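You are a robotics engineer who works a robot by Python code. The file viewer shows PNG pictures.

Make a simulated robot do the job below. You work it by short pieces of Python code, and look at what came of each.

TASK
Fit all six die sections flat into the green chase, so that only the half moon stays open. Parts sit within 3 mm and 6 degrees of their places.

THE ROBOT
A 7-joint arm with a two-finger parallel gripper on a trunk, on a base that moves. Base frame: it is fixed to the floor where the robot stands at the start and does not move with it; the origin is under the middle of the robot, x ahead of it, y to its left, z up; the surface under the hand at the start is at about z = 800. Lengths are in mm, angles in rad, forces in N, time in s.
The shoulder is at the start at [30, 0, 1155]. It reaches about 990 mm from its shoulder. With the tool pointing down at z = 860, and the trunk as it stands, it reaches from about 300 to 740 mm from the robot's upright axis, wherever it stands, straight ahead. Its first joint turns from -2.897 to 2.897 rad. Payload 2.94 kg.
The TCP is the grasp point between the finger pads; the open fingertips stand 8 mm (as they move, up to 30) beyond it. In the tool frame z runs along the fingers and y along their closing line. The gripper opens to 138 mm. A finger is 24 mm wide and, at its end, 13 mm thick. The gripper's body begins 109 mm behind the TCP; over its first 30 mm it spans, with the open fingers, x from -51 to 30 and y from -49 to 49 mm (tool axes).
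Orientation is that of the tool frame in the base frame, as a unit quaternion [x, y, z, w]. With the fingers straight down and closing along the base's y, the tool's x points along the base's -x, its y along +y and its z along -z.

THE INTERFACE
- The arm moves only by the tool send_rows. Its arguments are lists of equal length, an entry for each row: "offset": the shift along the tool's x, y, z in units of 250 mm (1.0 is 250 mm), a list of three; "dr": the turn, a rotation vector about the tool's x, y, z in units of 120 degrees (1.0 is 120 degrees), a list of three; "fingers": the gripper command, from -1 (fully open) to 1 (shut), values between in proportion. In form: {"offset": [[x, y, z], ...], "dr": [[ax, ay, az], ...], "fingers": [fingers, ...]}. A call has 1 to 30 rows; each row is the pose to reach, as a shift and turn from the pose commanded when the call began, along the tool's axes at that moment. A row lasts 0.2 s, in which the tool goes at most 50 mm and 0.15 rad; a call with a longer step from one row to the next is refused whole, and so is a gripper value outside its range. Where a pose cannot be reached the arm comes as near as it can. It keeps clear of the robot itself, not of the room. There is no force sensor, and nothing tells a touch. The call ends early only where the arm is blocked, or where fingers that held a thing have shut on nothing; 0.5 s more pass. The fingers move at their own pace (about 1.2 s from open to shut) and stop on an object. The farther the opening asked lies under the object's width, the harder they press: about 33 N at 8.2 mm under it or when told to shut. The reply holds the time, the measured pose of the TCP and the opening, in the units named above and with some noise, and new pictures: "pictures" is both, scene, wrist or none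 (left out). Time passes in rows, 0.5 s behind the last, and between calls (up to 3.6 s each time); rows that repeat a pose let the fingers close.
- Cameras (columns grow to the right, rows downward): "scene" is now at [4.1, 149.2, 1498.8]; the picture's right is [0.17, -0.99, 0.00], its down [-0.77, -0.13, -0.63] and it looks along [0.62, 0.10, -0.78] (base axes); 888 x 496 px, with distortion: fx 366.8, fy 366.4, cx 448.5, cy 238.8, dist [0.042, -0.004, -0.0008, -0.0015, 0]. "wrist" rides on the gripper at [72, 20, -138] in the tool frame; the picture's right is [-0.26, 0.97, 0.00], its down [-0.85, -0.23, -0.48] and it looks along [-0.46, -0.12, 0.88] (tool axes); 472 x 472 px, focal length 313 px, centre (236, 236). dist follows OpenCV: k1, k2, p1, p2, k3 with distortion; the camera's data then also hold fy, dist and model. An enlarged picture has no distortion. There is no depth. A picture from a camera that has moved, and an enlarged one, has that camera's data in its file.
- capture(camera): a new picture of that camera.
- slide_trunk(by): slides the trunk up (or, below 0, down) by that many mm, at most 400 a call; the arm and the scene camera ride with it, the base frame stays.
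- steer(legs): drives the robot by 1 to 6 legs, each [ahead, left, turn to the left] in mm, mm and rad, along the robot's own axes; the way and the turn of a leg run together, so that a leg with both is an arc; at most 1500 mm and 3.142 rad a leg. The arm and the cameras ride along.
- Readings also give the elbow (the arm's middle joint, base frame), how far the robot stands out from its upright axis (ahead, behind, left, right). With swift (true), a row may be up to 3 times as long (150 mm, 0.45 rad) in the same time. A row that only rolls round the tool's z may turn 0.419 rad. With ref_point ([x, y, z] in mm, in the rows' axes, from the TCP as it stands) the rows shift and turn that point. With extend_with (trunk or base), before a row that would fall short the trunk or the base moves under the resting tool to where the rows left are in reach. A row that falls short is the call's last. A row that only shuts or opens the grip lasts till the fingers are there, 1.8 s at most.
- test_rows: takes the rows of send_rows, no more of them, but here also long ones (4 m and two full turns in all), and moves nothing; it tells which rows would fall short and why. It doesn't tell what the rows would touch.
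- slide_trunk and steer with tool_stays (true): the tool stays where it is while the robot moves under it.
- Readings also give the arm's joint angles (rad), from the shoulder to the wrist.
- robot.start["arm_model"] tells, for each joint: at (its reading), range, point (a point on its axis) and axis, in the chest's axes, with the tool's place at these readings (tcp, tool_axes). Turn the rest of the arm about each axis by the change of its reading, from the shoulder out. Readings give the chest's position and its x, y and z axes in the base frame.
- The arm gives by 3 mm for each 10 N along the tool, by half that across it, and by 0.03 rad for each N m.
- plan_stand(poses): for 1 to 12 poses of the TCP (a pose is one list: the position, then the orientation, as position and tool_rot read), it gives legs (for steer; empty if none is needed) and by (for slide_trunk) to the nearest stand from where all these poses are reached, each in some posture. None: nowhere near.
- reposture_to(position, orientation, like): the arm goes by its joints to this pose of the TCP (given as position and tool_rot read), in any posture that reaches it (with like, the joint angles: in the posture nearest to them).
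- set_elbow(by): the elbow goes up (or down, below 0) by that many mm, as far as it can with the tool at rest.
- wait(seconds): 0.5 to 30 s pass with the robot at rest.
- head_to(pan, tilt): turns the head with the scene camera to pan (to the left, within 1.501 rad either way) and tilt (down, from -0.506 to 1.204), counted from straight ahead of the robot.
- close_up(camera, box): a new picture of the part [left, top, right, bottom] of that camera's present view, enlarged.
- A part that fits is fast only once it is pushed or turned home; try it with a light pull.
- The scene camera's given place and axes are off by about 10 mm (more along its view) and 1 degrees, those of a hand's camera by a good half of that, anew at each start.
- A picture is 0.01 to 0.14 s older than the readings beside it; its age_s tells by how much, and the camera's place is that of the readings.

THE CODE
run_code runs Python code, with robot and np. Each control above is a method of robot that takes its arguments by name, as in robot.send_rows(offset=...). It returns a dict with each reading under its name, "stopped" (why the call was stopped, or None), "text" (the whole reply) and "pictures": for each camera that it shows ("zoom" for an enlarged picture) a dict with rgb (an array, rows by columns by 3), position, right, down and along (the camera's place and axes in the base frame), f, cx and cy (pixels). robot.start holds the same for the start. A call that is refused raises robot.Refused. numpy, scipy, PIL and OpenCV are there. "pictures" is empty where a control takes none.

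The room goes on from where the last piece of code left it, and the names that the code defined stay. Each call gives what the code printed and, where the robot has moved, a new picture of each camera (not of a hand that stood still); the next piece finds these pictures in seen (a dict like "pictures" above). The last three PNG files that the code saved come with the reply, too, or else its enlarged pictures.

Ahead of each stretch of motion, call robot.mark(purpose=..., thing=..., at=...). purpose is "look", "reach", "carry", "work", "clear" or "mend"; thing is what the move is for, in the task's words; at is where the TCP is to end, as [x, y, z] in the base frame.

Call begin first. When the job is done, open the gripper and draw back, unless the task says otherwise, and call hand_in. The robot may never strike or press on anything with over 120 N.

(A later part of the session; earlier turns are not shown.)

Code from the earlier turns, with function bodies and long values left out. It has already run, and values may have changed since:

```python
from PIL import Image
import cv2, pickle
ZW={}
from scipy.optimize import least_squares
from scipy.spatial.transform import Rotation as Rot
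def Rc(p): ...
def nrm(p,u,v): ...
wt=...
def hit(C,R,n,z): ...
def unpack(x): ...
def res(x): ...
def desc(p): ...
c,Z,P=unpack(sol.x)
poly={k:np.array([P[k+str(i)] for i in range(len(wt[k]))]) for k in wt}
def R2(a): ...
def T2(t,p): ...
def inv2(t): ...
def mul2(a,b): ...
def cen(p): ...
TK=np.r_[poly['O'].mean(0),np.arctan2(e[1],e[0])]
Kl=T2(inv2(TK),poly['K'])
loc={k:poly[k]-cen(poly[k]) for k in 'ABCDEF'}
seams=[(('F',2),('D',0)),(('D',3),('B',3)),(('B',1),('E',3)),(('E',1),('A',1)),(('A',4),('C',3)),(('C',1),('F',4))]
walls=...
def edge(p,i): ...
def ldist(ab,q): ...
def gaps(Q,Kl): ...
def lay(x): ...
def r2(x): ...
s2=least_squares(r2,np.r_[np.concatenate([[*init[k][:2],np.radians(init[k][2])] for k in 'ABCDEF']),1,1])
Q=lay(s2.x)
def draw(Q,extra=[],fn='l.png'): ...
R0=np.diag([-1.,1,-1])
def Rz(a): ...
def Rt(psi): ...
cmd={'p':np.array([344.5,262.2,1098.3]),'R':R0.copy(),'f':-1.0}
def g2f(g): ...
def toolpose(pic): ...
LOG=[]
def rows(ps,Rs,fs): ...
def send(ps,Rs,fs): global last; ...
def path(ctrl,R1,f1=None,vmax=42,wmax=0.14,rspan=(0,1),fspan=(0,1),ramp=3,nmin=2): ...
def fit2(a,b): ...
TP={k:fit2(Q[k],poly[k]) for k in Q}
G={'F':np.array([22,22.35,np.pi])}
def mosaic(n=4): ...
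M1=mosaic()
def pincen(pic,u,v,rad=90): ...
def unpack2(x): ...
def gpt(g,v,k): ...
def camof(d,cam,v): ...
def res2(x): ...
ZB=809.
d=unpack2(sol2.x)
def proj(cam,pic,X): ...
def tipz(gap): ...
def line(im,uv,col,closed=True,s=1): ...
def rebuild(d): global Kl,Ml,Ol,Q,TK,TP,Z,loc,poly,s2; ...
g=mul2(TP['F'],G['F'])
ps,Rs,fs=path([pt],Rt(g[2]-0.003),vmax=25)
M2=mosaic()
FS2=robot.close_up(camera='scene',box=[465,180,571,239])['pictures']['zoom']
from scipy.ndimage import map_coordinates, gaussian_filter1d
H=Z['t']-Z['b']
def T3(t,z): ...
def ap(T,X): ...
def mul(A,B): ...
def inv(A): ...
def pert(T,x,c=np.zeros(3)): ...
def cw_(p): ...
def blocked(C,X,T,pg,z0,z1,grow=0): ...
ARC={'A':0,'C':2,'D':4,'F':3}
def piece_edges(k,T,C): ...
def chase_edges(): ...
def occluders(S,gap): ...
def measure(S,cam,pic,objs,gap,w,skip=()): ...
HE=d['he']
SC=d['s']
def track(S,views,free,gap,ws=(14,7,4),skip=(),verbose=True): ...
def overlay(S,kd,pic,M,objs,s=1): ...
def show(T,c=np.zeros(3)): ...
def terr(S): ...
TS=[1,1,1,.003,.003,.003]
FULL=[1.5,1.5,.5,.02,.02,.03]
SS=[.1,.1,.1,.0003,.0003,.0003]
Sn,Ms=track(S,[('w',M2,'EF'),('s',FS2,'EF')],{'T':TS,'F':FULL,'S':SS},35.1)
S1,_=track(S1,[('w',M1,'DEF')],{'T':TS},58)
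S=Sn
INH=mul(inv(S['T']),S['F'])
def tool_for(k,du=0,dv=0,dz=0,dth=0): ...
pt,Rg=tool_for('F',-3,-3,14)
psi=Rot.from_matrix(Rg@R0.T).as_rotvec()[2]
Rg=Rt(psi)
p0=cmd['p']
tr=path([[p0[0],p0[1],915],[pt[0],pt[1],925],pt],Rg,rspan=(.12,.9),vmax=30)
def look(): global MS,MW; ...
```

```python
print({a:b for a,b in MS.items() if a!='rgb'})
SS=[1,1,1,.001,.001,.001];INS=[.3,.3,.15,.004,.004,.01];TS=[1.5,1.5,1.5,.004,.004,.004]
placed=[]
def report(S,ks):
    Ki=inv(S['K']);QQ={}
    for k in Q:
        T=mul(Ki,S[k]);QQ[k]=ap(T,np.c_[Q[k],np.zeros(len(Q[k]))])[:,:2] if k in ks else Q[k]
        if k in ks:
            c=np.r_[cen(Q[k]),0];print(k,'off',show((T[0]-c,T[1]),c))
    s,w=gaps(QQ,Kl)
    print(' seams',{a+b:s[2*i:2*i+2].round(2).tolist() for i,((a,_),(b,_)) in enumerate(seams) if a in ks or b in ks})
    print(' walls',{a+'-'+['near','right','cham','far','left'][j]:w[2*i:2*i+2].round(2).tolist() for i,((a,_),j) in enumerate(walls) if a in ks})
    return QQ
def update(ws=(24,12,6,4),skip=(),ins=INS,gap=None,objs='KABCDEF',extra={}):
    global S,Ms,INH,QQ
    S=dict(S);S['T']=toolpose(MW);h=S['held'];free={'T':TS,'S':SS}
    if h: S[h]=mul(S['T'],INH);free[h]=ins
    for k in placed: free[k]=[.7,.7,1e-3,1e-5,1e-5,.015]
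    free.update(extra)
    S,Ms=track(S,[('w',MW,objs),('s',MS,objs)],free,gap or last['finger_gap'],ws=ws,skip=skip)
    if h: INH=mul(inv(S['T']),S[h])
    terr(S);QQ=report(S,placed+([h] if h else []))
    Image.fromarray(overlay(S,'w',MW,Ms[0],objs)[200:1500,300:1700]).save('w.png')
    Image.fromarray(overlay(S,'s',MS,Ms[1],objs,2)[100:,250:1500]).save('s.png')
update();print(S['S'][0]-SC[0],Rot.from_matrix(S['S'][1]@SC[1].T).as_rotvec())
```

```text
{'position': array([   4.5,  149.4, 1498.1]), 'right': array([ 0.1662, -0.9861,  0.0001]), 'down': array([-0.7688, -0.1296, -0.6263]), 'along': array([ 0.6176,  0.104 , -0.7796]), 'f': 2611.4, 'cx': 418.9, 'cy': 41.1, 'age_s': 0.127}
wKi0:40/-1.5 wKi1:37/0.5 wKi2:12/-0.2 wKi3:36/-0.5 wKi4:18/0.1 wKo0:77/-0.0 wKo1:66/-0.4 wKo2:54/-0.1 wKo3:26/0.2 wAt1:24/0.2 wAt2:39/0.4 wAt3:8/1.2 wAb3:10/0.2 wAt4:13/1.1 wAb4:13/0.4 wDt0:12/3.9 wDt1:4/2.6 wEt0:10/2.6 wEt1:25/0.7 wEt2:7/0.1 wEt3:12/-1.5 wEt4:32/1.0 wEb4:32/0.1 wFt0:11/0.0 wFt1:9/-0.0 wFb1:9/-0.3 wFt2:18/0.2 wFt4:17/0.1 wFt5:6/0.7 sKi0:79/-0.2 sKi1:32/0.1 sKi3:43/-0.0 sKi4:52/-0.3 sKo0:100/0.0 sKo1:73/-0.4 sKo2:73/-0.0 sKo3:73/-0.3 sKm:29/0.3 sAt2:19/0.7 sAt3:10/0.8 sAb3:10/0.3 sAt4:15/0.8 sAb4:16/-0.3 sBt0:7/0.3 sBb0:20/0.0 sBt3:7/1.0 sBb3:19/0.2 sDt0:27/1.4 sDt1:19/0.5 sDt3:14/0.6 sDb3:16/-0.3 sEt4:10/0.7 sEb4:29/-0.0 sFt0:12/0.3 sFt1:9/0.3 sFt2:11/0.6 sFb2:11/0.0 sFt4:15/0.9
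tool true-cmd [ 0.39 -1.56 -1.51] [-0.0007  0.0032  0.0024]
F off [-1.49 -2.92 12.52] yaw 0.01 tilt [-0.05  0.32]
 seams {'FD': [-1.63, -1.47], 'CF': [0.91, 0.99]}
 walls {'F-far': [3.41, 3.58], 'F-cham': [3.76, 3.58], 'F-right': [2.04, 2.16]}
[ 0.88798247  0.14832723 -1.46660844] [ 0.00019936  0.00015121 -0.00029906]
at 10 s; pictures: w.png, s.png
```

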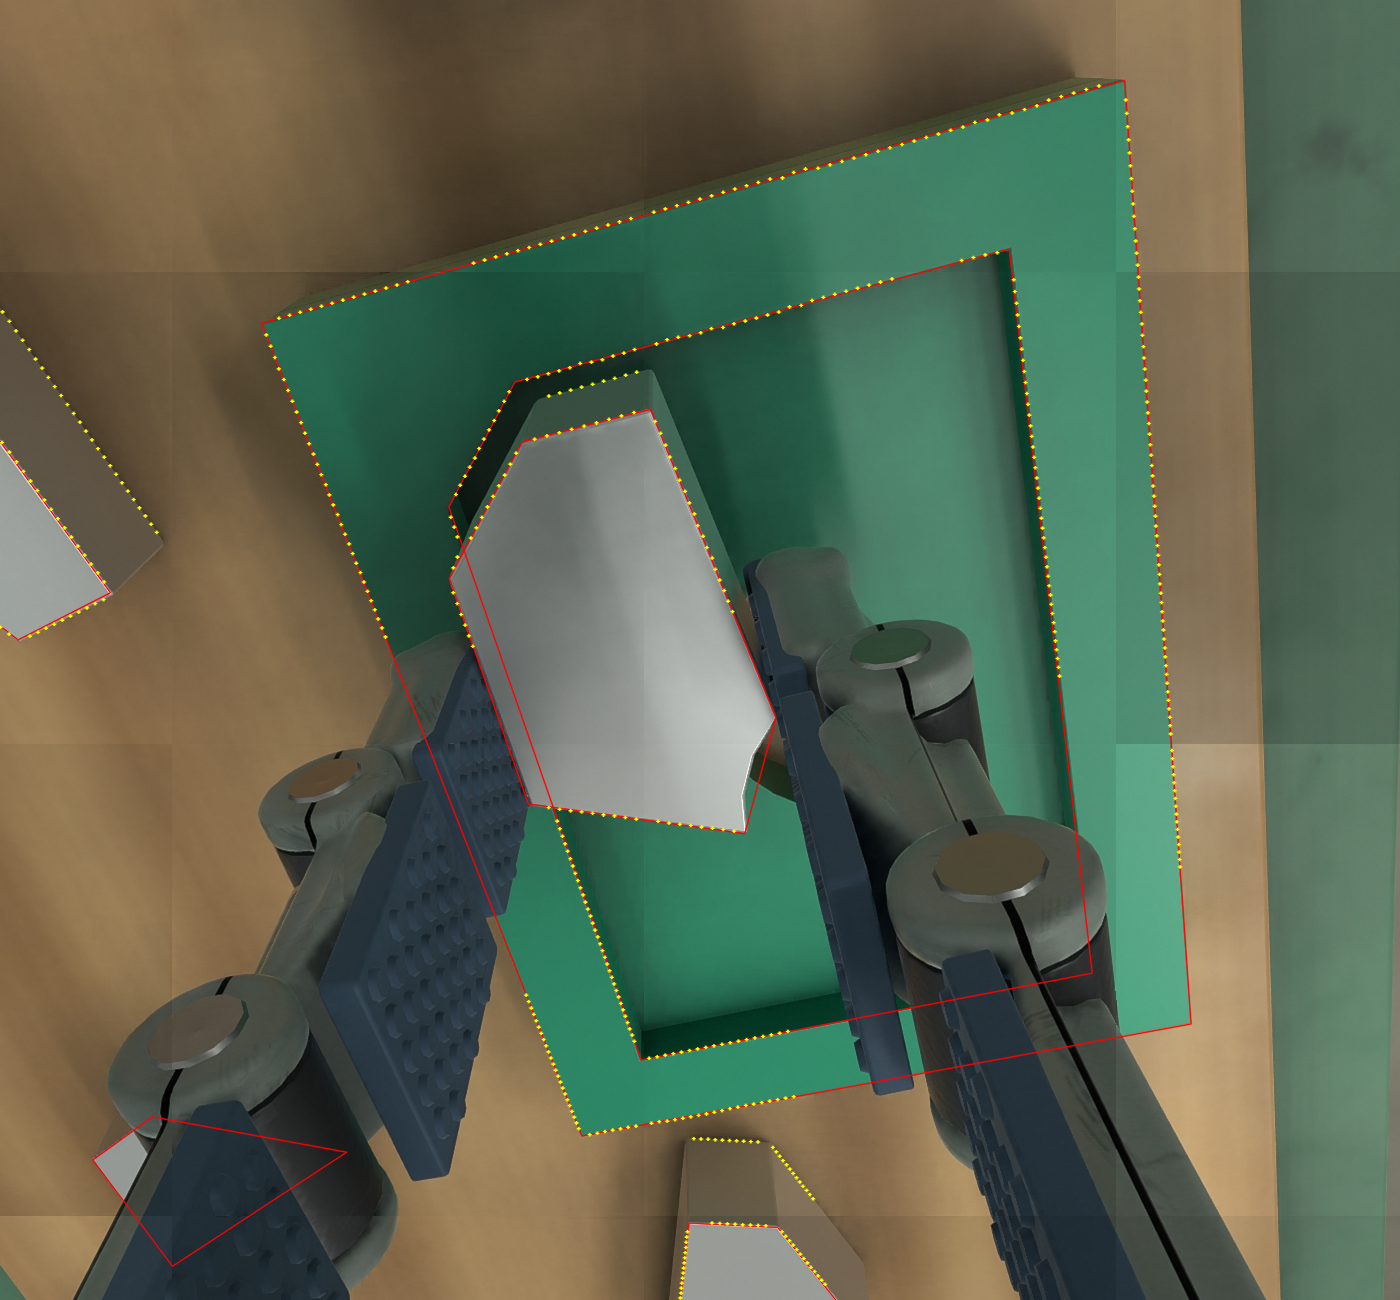

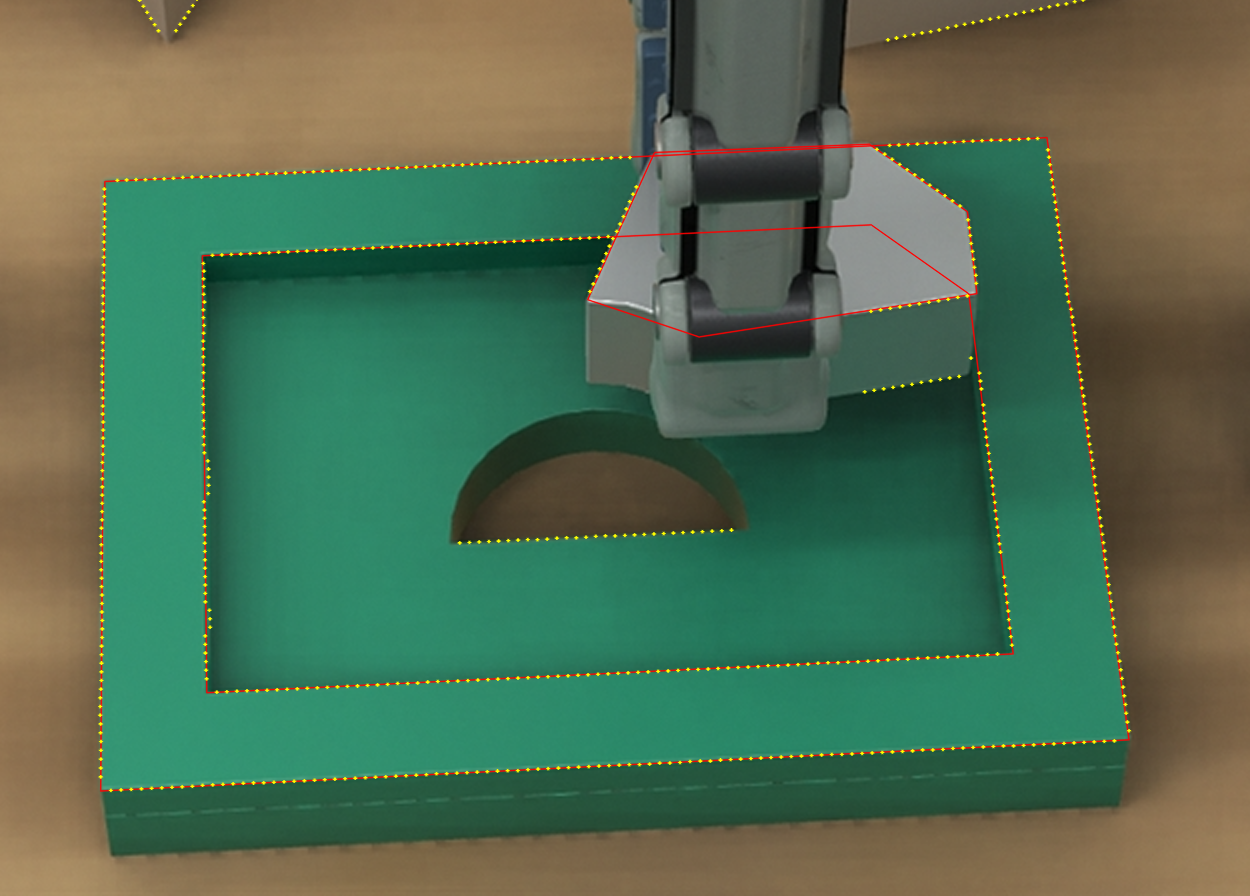

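```python
def aim(k,du,dv,dz,dth=0,level=True):
    """commanded pose that puts the held section at this offset, allowing for the measured tracking error"""
    p,R=tool_for(k,du,dv,dz,np.radians(dth));rv=Rot.from_matrix(R@S['T'][1].T).as_rotvec()
    if not level:
        rv[:2]=0;R=Rot.from_rotvec(rv).as_matrix()@S['T'][1];c=np.r_[cen(Q[k]),0];p=ap(S['K'],c+[du,dv,dz])-R@ap(INH,c)
    return cmd['p']+p-S['T'][0],Rot.from_rotvec(rv).as_matrix()@cmd['R']
def steps(k,L,level=True):
    A=[aim(k,*q,level=level) for q in L];return send([a[0] for a in A],[a[1] for a in A],[cmd['f']]*len(A))
steps('F',[(-1.6,-2.6,9),(-1.6,-2.2,5),(-1.2,-1.4,2.5),(-0.7,-0.7,1.5)])
look();update()
```

```text
n 4 stopped None cmd [474.32 207.51 864.25] read-cmd [ 1.3 -1.3 -1. ] cam-cmd [ 0.45 -1.02 -0.49] rot err [0.0048 0.0051 0.0007] gap 35.1 q [-0.29, 0.728, 0.187, 1.812, -0.213, 0.623, -1.182] chest [-0.4, -0.9, 1153.8]
wKi0:44/-1.4 wKi1:37/0.7 wKi2:12/0.7 wKi3:33/-0.7 wKi4:16/0.2 wKo0:83/0.0 wKo1:66/-0.4 wKo2:55/-0.1 wKo3:24/0.1 wAt1:21/0.2 wAt2:39/0.3 wAb2:38/0.5 wAt3:10/1.3 wAb3:10/0.3 wAt4:7/1.2 wAb4:6/0.4 wDt0:10/1.3 wEt0:10/2.9 wEt1:25/0.7 wEt2:3/-0.2 wEt3:10/-1.8 wEt4:31/1.3 wEb4:32/0.1 wFt0:11/0.2 wFt1:9/-0.1 wFb1:9/-0.1 wFt2:18/0.1 wFt4:17/0.0 wFt5:6/0.9 sKi0:79/-0.2 sKi1:24/-0.1 sKi3:43/0.0 sKi4:52/-0.1 sKo0:100/0.0 sKo1:73/-0.4 sKo2:74/0.0 sKo3:73/-0.2 sKm:29/0.5 sAt2:19/0.7 sAt3:10/0.8 sAb3:10/0.3 sAt4:15/0.8 sAb4:16/-0.2 sBt0:7/0.3 sBb0:20/0.0 sBt3:7/1.0 sBb3:19/0.2 sDt0:27/1.4 sDt1:19/0.7 sDt3:14/0.7 sDb3:16/-0.3 sEt4:11/1.0 sEb4:30/-0.0 sFt0:12/-0.0 sFt1:9/-0.0 sFt2:11/0.8 sFb2:11/-0.0 sFt4:15/1.0
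tool true-cmd [ 1.27 -0.23 -1.67] [0.0048 0.0048 0.0023]
F off [-2.09  0.51  1.22] yaw -0.05 tilt [0.16 0.42]
 seams {'FD': [1.86, 1.97], 'CF': [-1.02, -0.9]}
 walls {'F-far': [-0.03, 0.17], 'F-cham': [1.78, 1.61], 'F-right': [2.64, 2.78]}
at 11 s; pictures: scene, wrist, w.png, s.png
```

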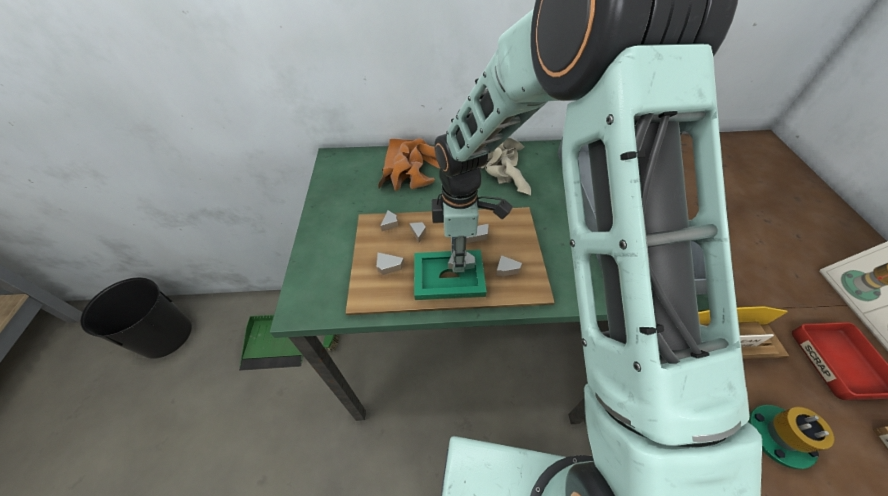

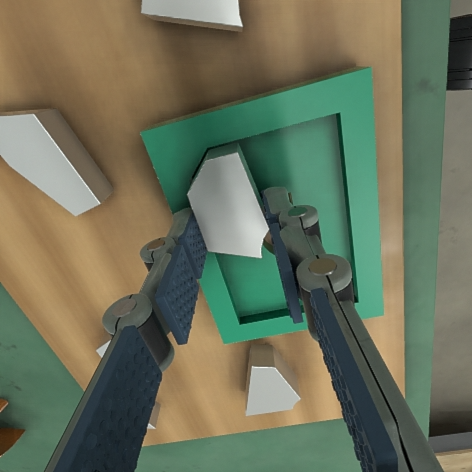

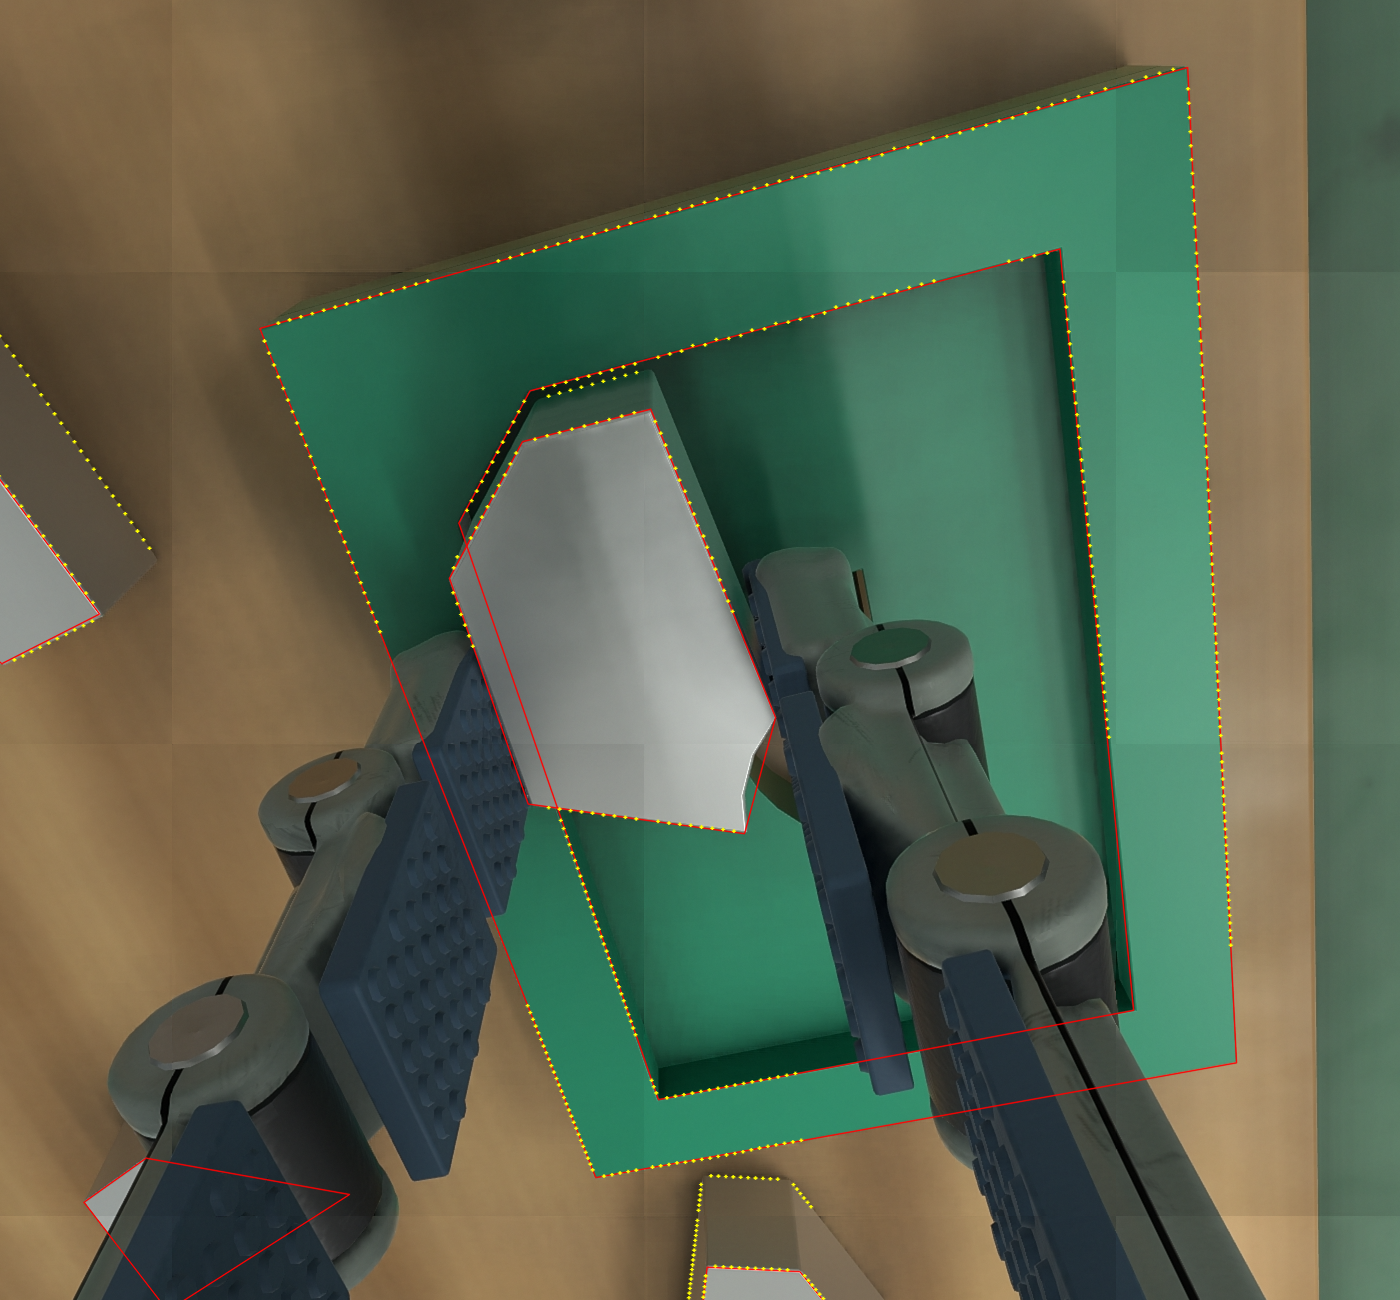

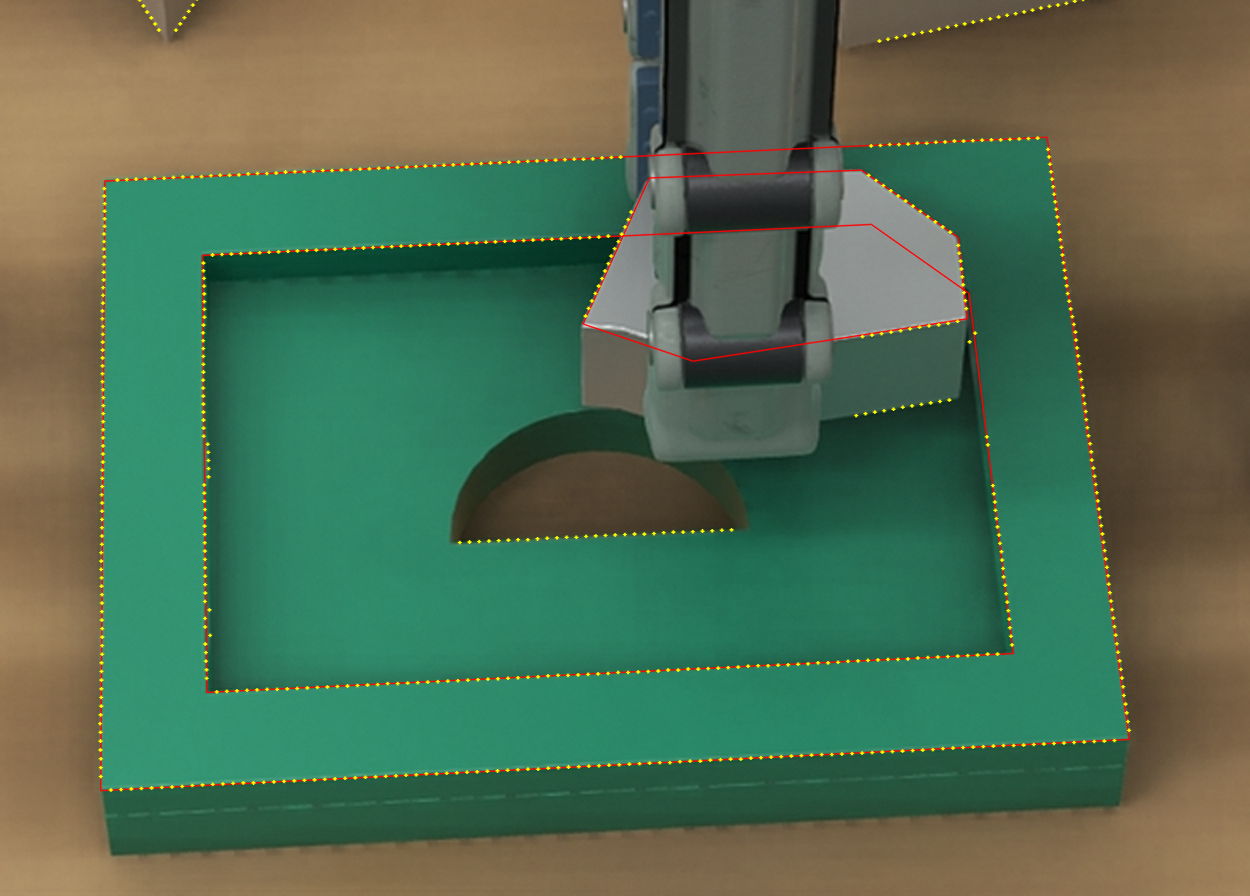

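```python
steps('F',[(-0.5,0.5,1.0),(1.0,0.6,0.6),(1.0,0.6,0.0)])
look();update(ws=(20,10,5,4))
```

```text
n 3 stopped None cmd [475.12 204.83 862.97] read-cmd [-0.3  0.5 -0.9] cam-cmd [1.01 0.9  0.6 ] rot err [-0.0009  0.0011  0.0002] gap 35.1 q [-0.302, 0.731, 0.178, 1.81, -0.222, 0.628, -1.171] chest [-0.5, -0.8, 1153.8]
wKi0:42/-1.5 wKi1:30/-0.9 wKi3:34/-0.5 wKi4:15/0.2 wKo0:81/0.0 wKo1:66/0.1 wKo2:56/0.0 wKo3:23/-0.0 wAt1:21/0.2 wAt2:39/0.2 wAb2:37/0.7 wAt3:10/1.3 wAb3:10/0.3 wAt4:6/1.1 wAb4:3/0.5 wDt0:9/2.0 wDt1:3/2.9 wEt0:10/3.4 wEt1:25/1.0 wEt2:3/-0.3 wEt3:3/-2.2 wEt4:33/1.0 wEb4:32/0.0 wFt0:11/0.0 wFt1:9/-0.2 wFt2:18/0.0 wFt4:17/-0.0 wFt5:6/0.7 sKi0:79/-0.2 sKi1:24/0.0 sKi3:45/0.0 sKi4:52/0.0 sKo0:100/0.0 sKo1:73/-0.5 sKo2:75/0.0 sKo3:73/-0.2 sKm:29/0.5 sAt2:19/0.7 sAt3:10/0.8 sAb3:10/0.3 sAt4:15/0.8 sAb4:17/-0.2 sBt0:7/0.3 sBb0:20/-0.0 sBt3:7/1.3 sBb3:19/0.3 sDt0:27/1.6 sDt1:19/0.5 sDt3:14/0.6 sDb3:16/-0.3 sEt4:11/1.0 sEb4:30/-0.0 sFt0:12/0.3 sFt1:9/0.3 sFt2:12/0.5 sFb2:11/-0.0 sFt4:14/0.7
tool true-cmd [ 0.94  0.82 -1.17] [-0.0008  0.004   0.0007]
F off [0.16 0.54 0.57] yaw -0.13 tilt [ 0.17 -0.33]
 seams {'FD': [1.61, 1.67], 'CF': [1.01, 1.16]}
 walls {'F-far': [-0.09, 0.15], 'F-cham': [0.15, 0.01], 'F-right': [0.38, 0.54]}
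at 12 s; pictures: scene, wrist, w.png, s.png
```

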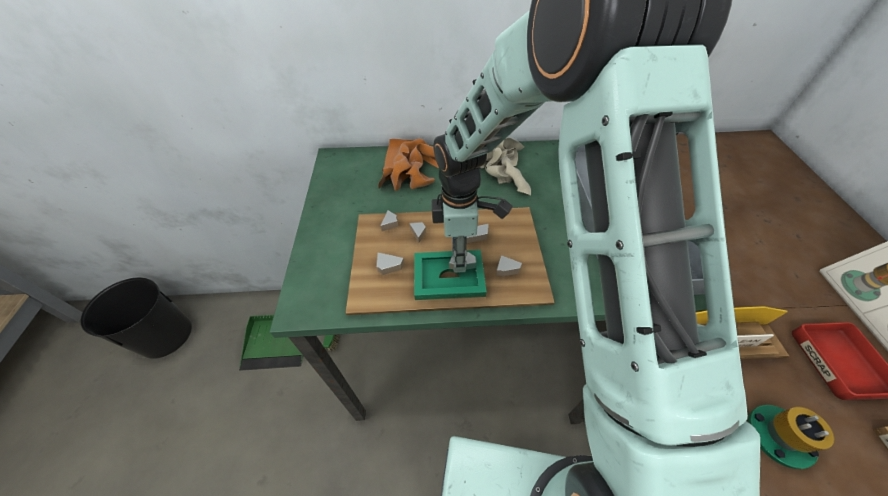

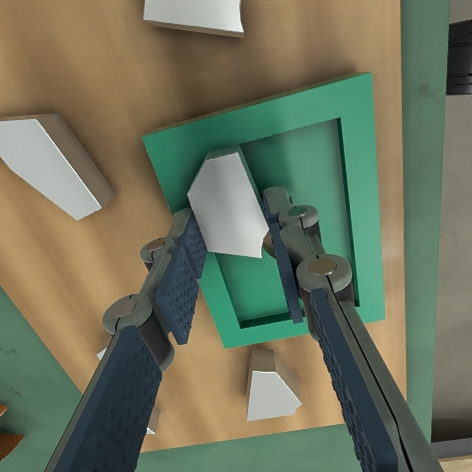

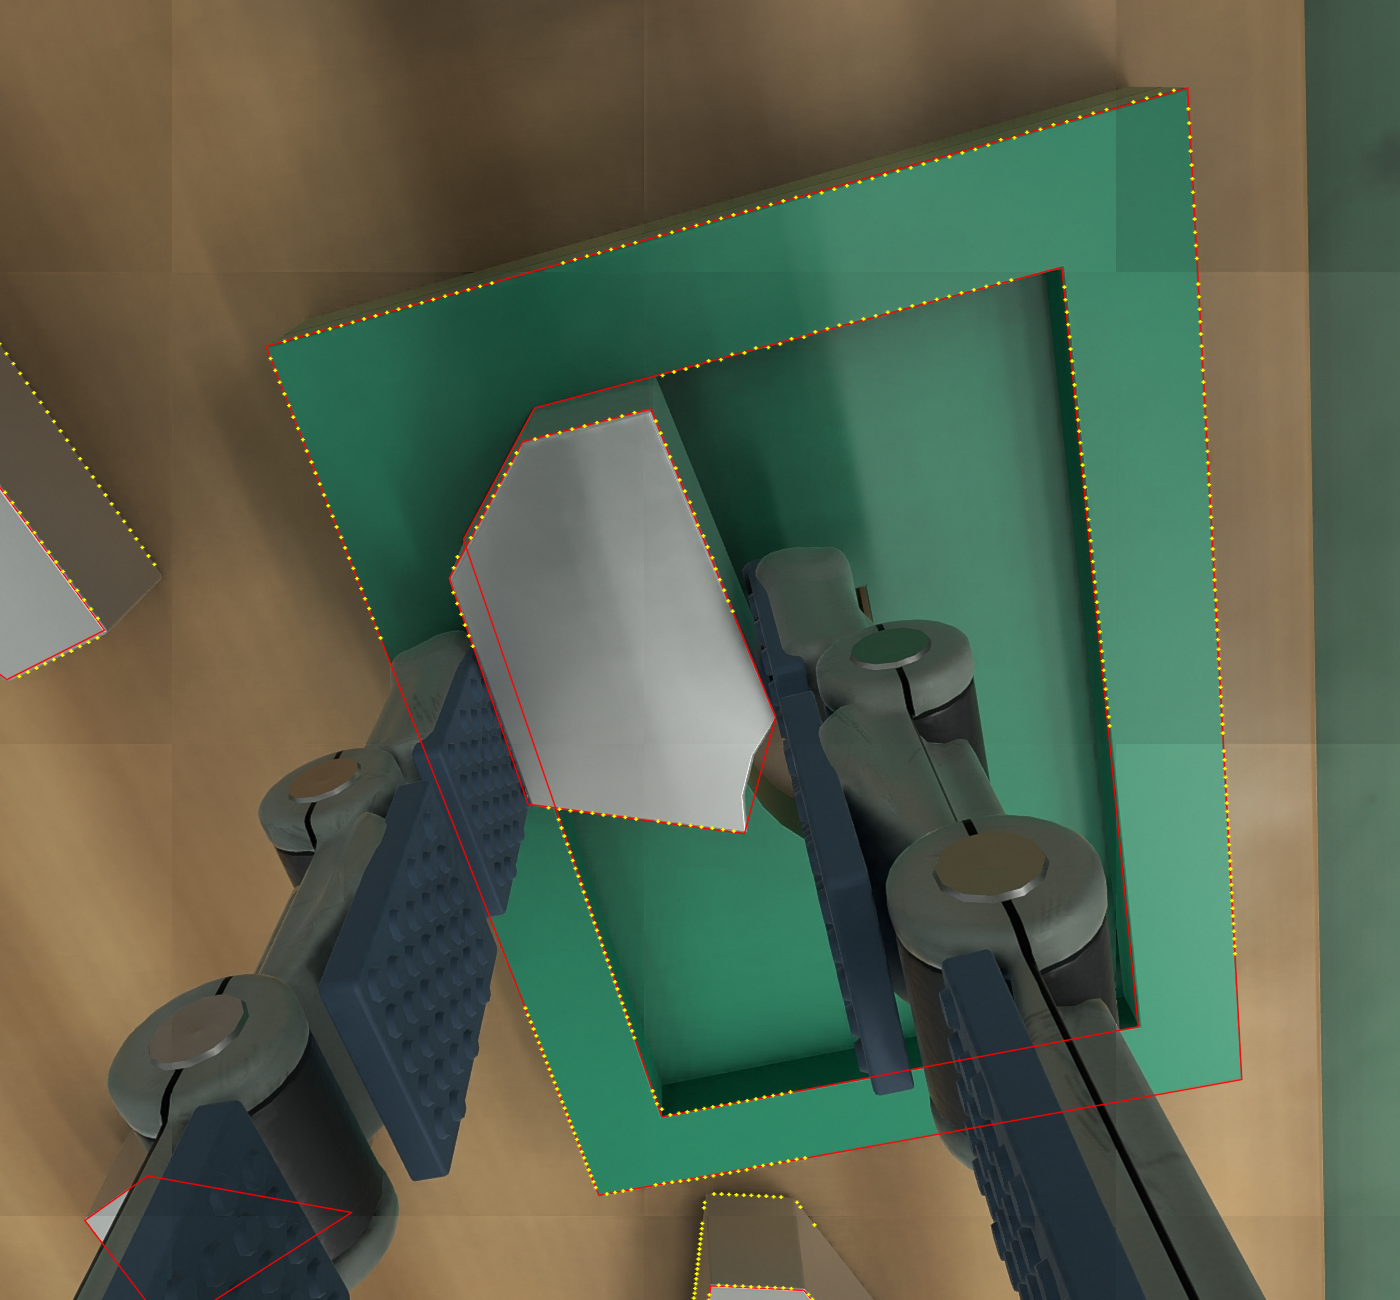

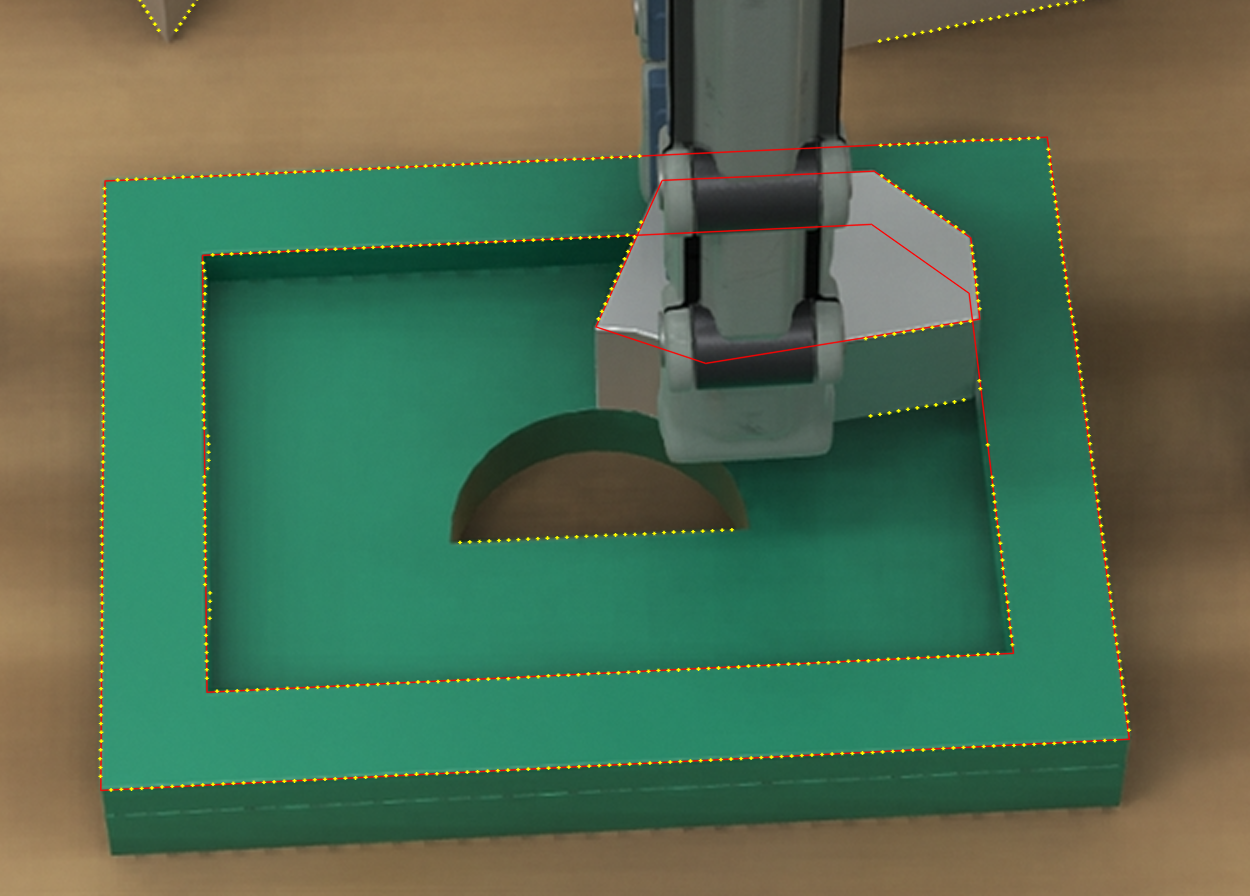

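```python
def topview(k,pic,cam,s=14,n=1000):
    c=cen(Q[k]);yy,xx=np.mgrid[:n,:n];X=np.c_[c[0]+(xx.ravel()-n/2)/s,c[1]-(yy.ravel()-n/2)/s,np.full(n*n,H)]
    uv=(proj(cam,pic,ap(S[k],X))-.5).astype(np.float32).reshape(n,n,2);im=cv2.remap(pic['rgb'],uv[...,0],uv[...,1],cv2.INTER_CUBIC)
    return im,lambda p:np.c_[n/2+(p[:,0]-c[0])*s,n/2-(p[:,1]-c[1])*s]
def fingers2(g,w): return [T2(g,np.array([[12,s*w/2],[-12,s*w/2],[-12,s*(w/2+13)],[12,s*(w/2+13)]])) for s in(1,-1)]
print(Q['D'].round(1))
G['D']=np.array([41.1,-18.5,np.pi/2])
im,f=topview('D',ZW['D'],camof(d,'w',0))
for p in fingers2(G['D'],37.5): line(im,f(p),(255,0,0))
Image.fromarray(im).save('g.png')
def grasp_pose(k):
    p=ap(S[k],np.r_[G[k][:2],0]);yaw=np.arctan2(S[k][1][1,0],S[k][1][0,0])+G[k][2];return p,(yaw+np.pi)%(2*np.pi)-np.pi
NM={'F':'die section with the chamfered corner','D':'die section for the near right corner','C':'die section for the far middle','A':'die section for the far left corner','E':'die section for the near left corner','B':'die section for the near middle'}
def release(k,gap,down=0):
    robot.mark(purpose='clear',thing=NM[k],at=(cmd['p']+[0,0,22]).tolist())
    p=cmd['p']-[0,0,down];ps=([p] if down else [])+[p];fs=([cmd['f']] if down else [])+[g2f(gap)]
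    send(ps,[cmd['R']]*len(ps),fs)
    yaw=np.arctan2(S[k][1][1,0],S[k][1][0,0]);c=np.r_[cen(Q[k]),0];cw=ap(S[k],c);cw[2]=Z['f'];S[k]=(cw-Rz(yaw)@c,Rz(yaw));S['held']=None;placed.append(k)
def reach(k,gap,zh=872):
    p,psi=grasp_pose(k);p0=cmd['p'].copy();print('psi',np.degrees(psi))
    tr=path([p0+[0,0,14],p0+[0,0,48],[p[0],p[1],zh+38],[p[0],p[1],zh+10],[p[0],p[1],zh]],Rt(psi),g2f(gap),rspan=(.22,.8),fspan=(.25,.75),vmax=30)
    t=robot.test_rows(**rows(*tr))['text'];print(len(tr[0]),t);assert 'every row' in t
    robot.mark(purpose='reach',thing=NM[k],at=[p[0],p[1],Z['b']+40]);send(*tr)
release('F',45,0.7)
reach('D',58)
look();update(ws=(20,10,5,4))
```

```text
[[ 18.    3.7]
 [ 59.7   9.2]
 [ 59.9 -39.8]
 [ 44.5 -39.6]
 [ 22.9 -10. ]]
n 2 stopped None cmd [475.12 204.83 862.27] read-cmd [ 0.3  1.6 -0.6] cam-cmd [-1.24  0.41  0.16] rot err [ 0.0013  0.0006 -0.0009] gap 44.6 q [-0.302, 0.73, 0.178, 1.815, -0.222, 0.621, -1.169] chest [-0.6, -0.9, 1153.8]
psi 73.51590901992746
9 every row is in reach
n 9 stopped None cmd [483.8   91.55 872.  ] read-cmd [-0.1 -0.8 -0.6] cam-cmd [ 0.86 -0.71  0.  ] rot err [ 0.0025 -0.0012  0.0039] gap 57.6 q [-0.126, 0.653, 0.086, 1.923, -0.091, 0.569, -1.016] chest [-0.6, -0.9, 1153.8]
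wKo0:75/-0.0 wKo1:35/-0.2 wKo2:67/0.2 wBt0:32/0.2 wBt1:19/0.4 wBt2:10/1.5 wBb2:10/0.5 wBt3:23/1.3 wBb3:23/-0.2 wCb1:5/1.2 wCb3:19/-0.4 wDt0:23/1.8 wDt1:30/1.0 wDt2:9/0.2 wDb2:9/-0.8 wDt3:22/0.1 wDb3:22/0.2 wEt0:9/0.8 wEt1:25/0.5 wEt4:29/1.2 wEb4:33/0.0 wFt0:12/-0.0 wFt1:8/-0.0 wFt5:18/0.0 sKi0:79/0.0 sKi1:31/0.0 sKi3:45/0.0 sKi4:52/0.0 sKo0:100/0.0 sKo1:73/-0.2 sKo2:100/0.0 sKo3:73/-0.2 sKm:29/0.5 sAt2:19/0.5 sAt3:10/0.8 sAb3:10/0.3 sAt4:15/0.8 sAb4:16/-0.2 sBt0:7/0.3 sBb0:20/0.0 sBt3:7/1.0 sBb3:19/0.3 sDt0:12/1.5 sEt0:7/1.0 sEb0:10/0.5 sEt4:30/0.5 sEb4:33/-0.5 sFt0:12/0.5 sFt1:9/0.5 sFt2:27/0.8 sFb2:27/-0.2 sFt4:18/0.7 sFt5:21/0.2
tool true-cmd [ 1.01 -1.19 -1.34] [0.0043 0.0016 0.004 ]
F off [0.12 0.32 0.  ] yaw -0.15 tilt [ 0. -0.]
 seams {'FD': [1.4, 1.44], 'CF': [1.05, 1.22]}
 walls {'F-far': [0.13, 0.38], 'F-cham': [0.34, 0.2], 'F-right': [0.41, 0.58]}
at 15 s; pictures: scene, wrist, g.png, w.png, s.png
```

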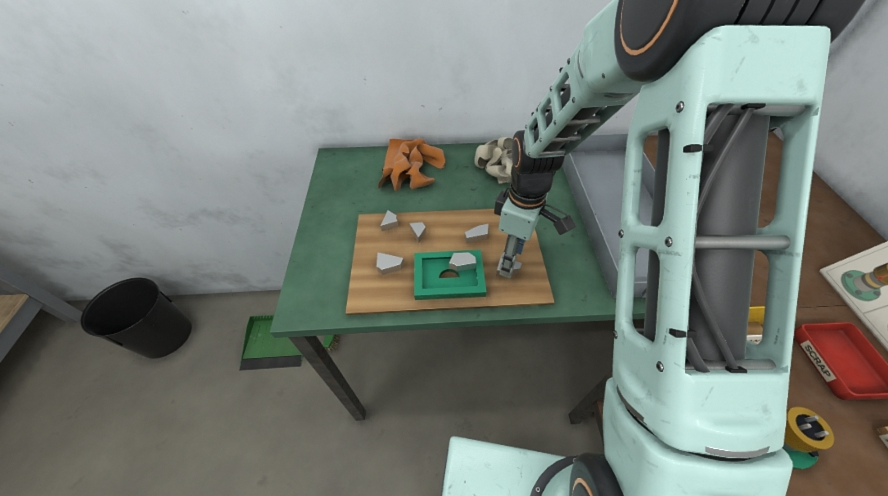

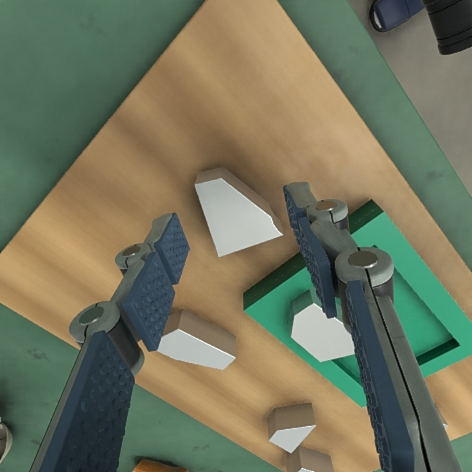

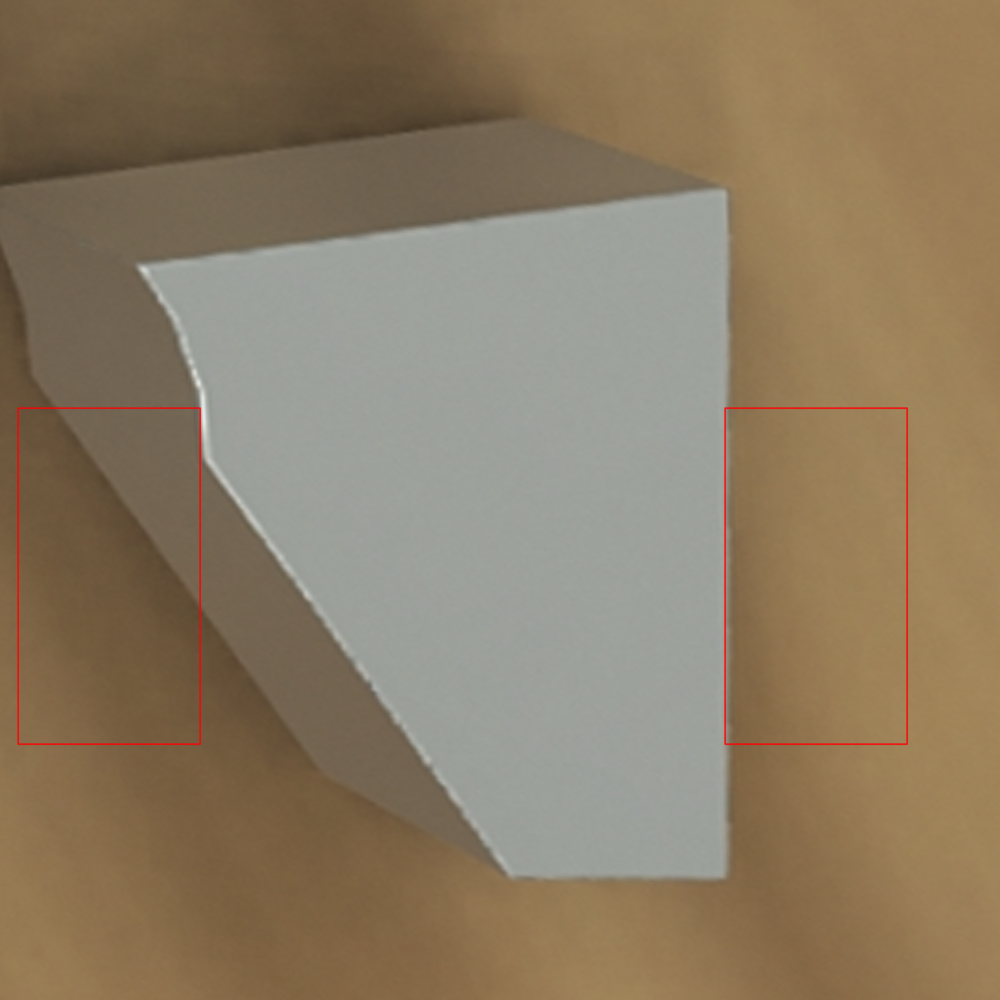

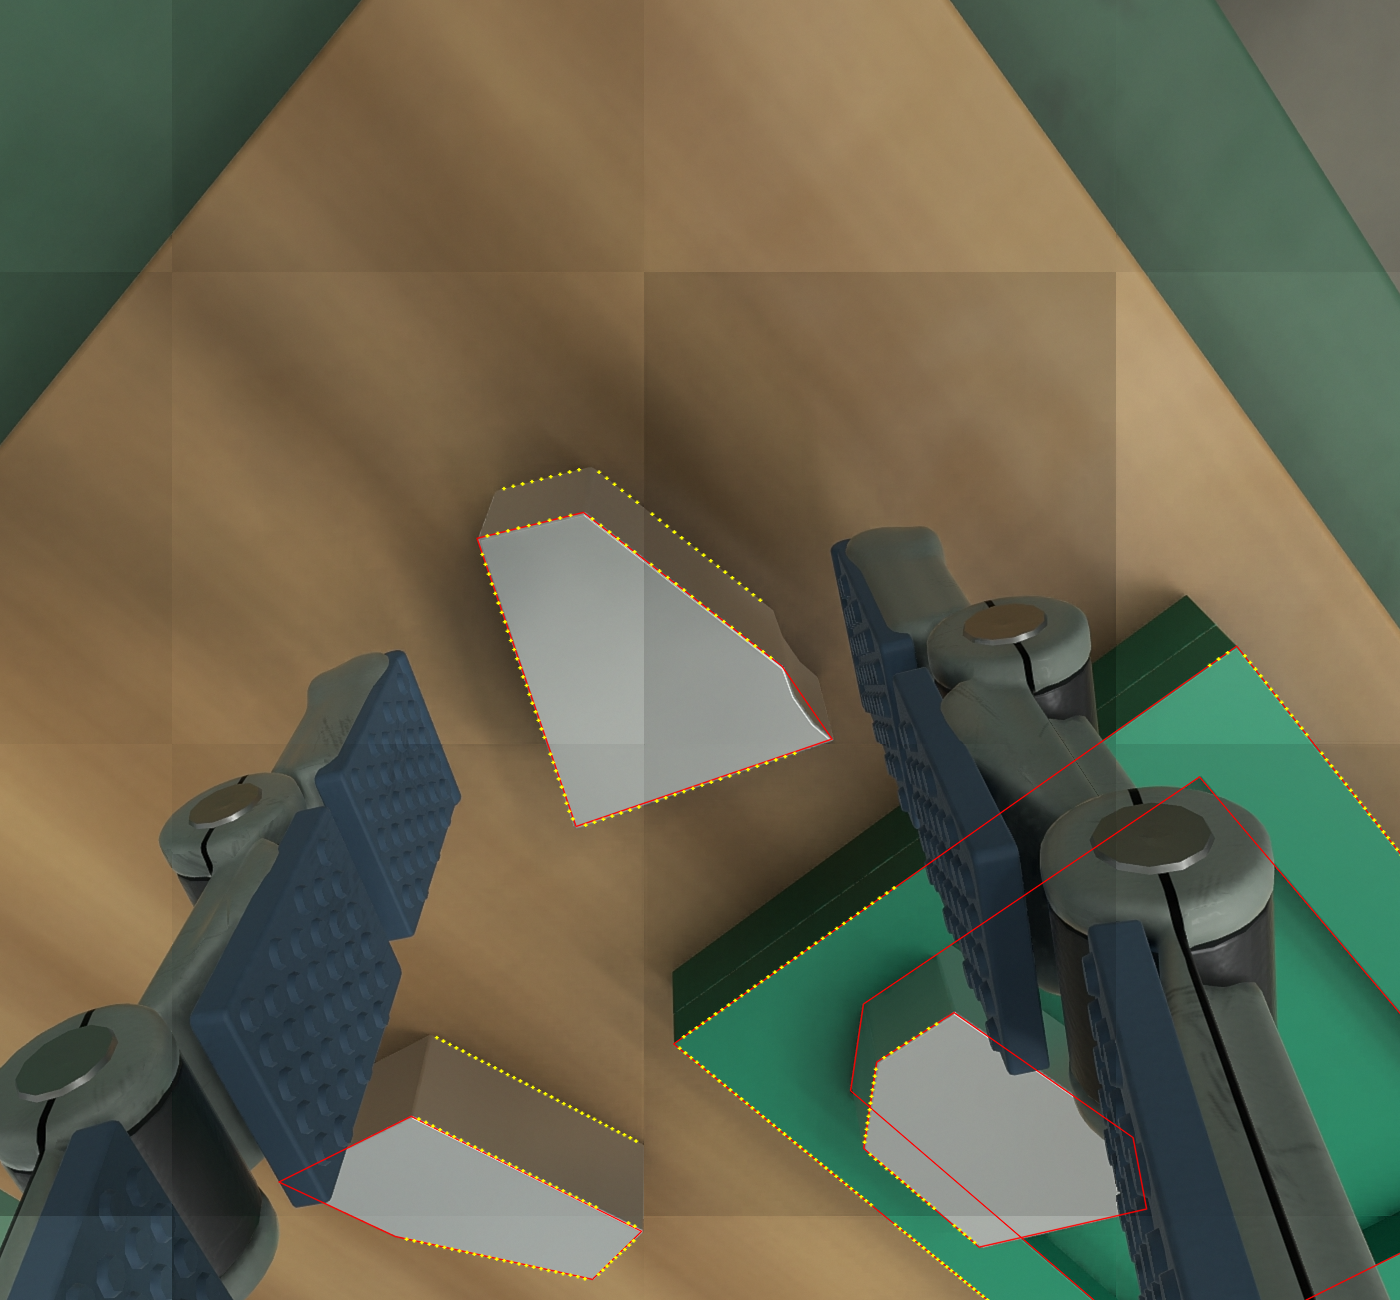

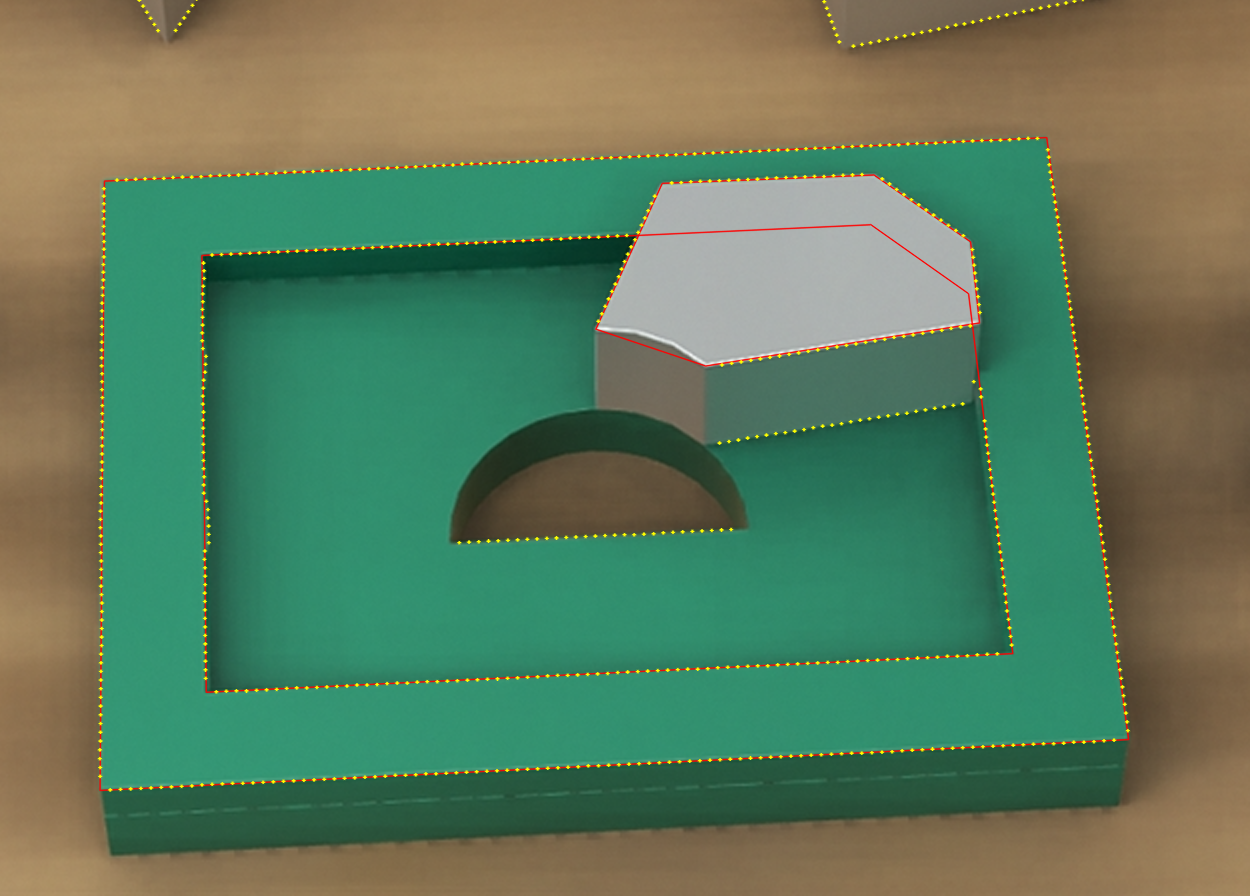

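```python
def descend(k,zt=10.3,w=36):
    p,psi=grasp_pose(k);p[2]=Z['b']+zt+tipz(w)
    rv=Rot.from_matrix(Rt(psi)@S['T'][1].T).as_rotvec();rv[:2]=0
    return path([cmd['p']+p-S['T'][0]+(ap((np.zeros(3),Rt(psi)),[0,0,25])-S['T'][1]@[0,0,25])],Rot.from_rotvec(rv).as_matrix()@cmd['R'],vmax=14,ramp=2)
def gerr(k):
    T=mul(inv(S[k]),S['T']);print('pad centre in layout',ap(T,[0,0,25]).round(2),'want',G[k][:2],'yaw err',np.degrees(Rot.from_matrix(T[1]@Rt(G[k][2]).T).as_rotvec()).round(2))
send(*descend('D'))
look();update(ws=(20,10,5,4),extra={'D':[.3,.3,1e-3,1e-5,1e-5,.005]});gerr('D')
import os;os.remove('s.png');os.remove('w.png')
```

```text
n 3 stopped None cmd [482.84  92.63 850.61] read-cmd [ 1.3 -0.8 -2.7] cam-cmd [ 0.6  -0.43 -1.28] rot err [ 0.0033 -0.0005 -0.0009] gap 57.6 q [-0.134, 0.703, 0.079, 1.918, -0.096, 0.522, -1.0] chest [-0.5, -0.8, 1153.8]
wKo0:52/-0.0 wKo1:35/-0.2 wKo2:67/0.0 wBb2:10/-0.6 wBt3:23/0.5 wBb3:23/-1.3 wDt0:26/1.4 wDt1:29/0.7 wDt2:9/0.6 wDb2:9/-0.7 wDt3:22/0.5 wDb3:22/0.7 wEt0:10/1.7 wEt1:25/0.7 wEt4:32/1.3 wEb4:28/0.0 wFt0:11/-0.0 wFt1:8/0.2 wFt5:21/0.2 sKi0:79/-0.0 sKi1:31/-0.0 sKi3:45/0.0 sKi4:52/0.0 sKo0:100/0.0 sKo1:73/-0.2 sKo2:100/0.0 sKo3:73/-0.2 sKm:29/0.5 sAt2:19/0.5 sAt3:10/0.8 sAb3:10/0.3 sAt4:15/0.8 sAb4:16/-0.2 sBt0:7/0.2 sBb0:20/-0.0 sBt3:7/1.0 sBb3:19/0.3 sDt0:3/0.8 sEt0:7/1.0 sEb0:10/0.5 sEt4:28/0.5 sEb4:33/-0.5 sFt0:12/0.5 sFt1:9/0.5 sFt2:27/0.8 sFb2:27/-0.0 sFt4:18/0.7 sFt5:21/0.2
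tool true-cmd [ 1.59 -1.28 -2.72] [0.0057 0.0017 0.0005]
F off [0.14 0.36 0.  ] yaw -0.20 tilt [0. 0.]
 seams {'FD': [1.45, 1.46], 'CF': [1.03, 1.23]}
 walls {'F-far': [0.07, 0.36], 'F-cham': [0.29, 0.18], 'F-right': [0.39, 0.57]}
pad centre in layout [ 41.58 -18.52  13.89] want [ 41.1 -18.5] yaw err [0.28 0.19 0.05]
at 16 s; pictures: scene, wrist, 159_zoom.png, 160_zoom.png, 161_zoom.png
```

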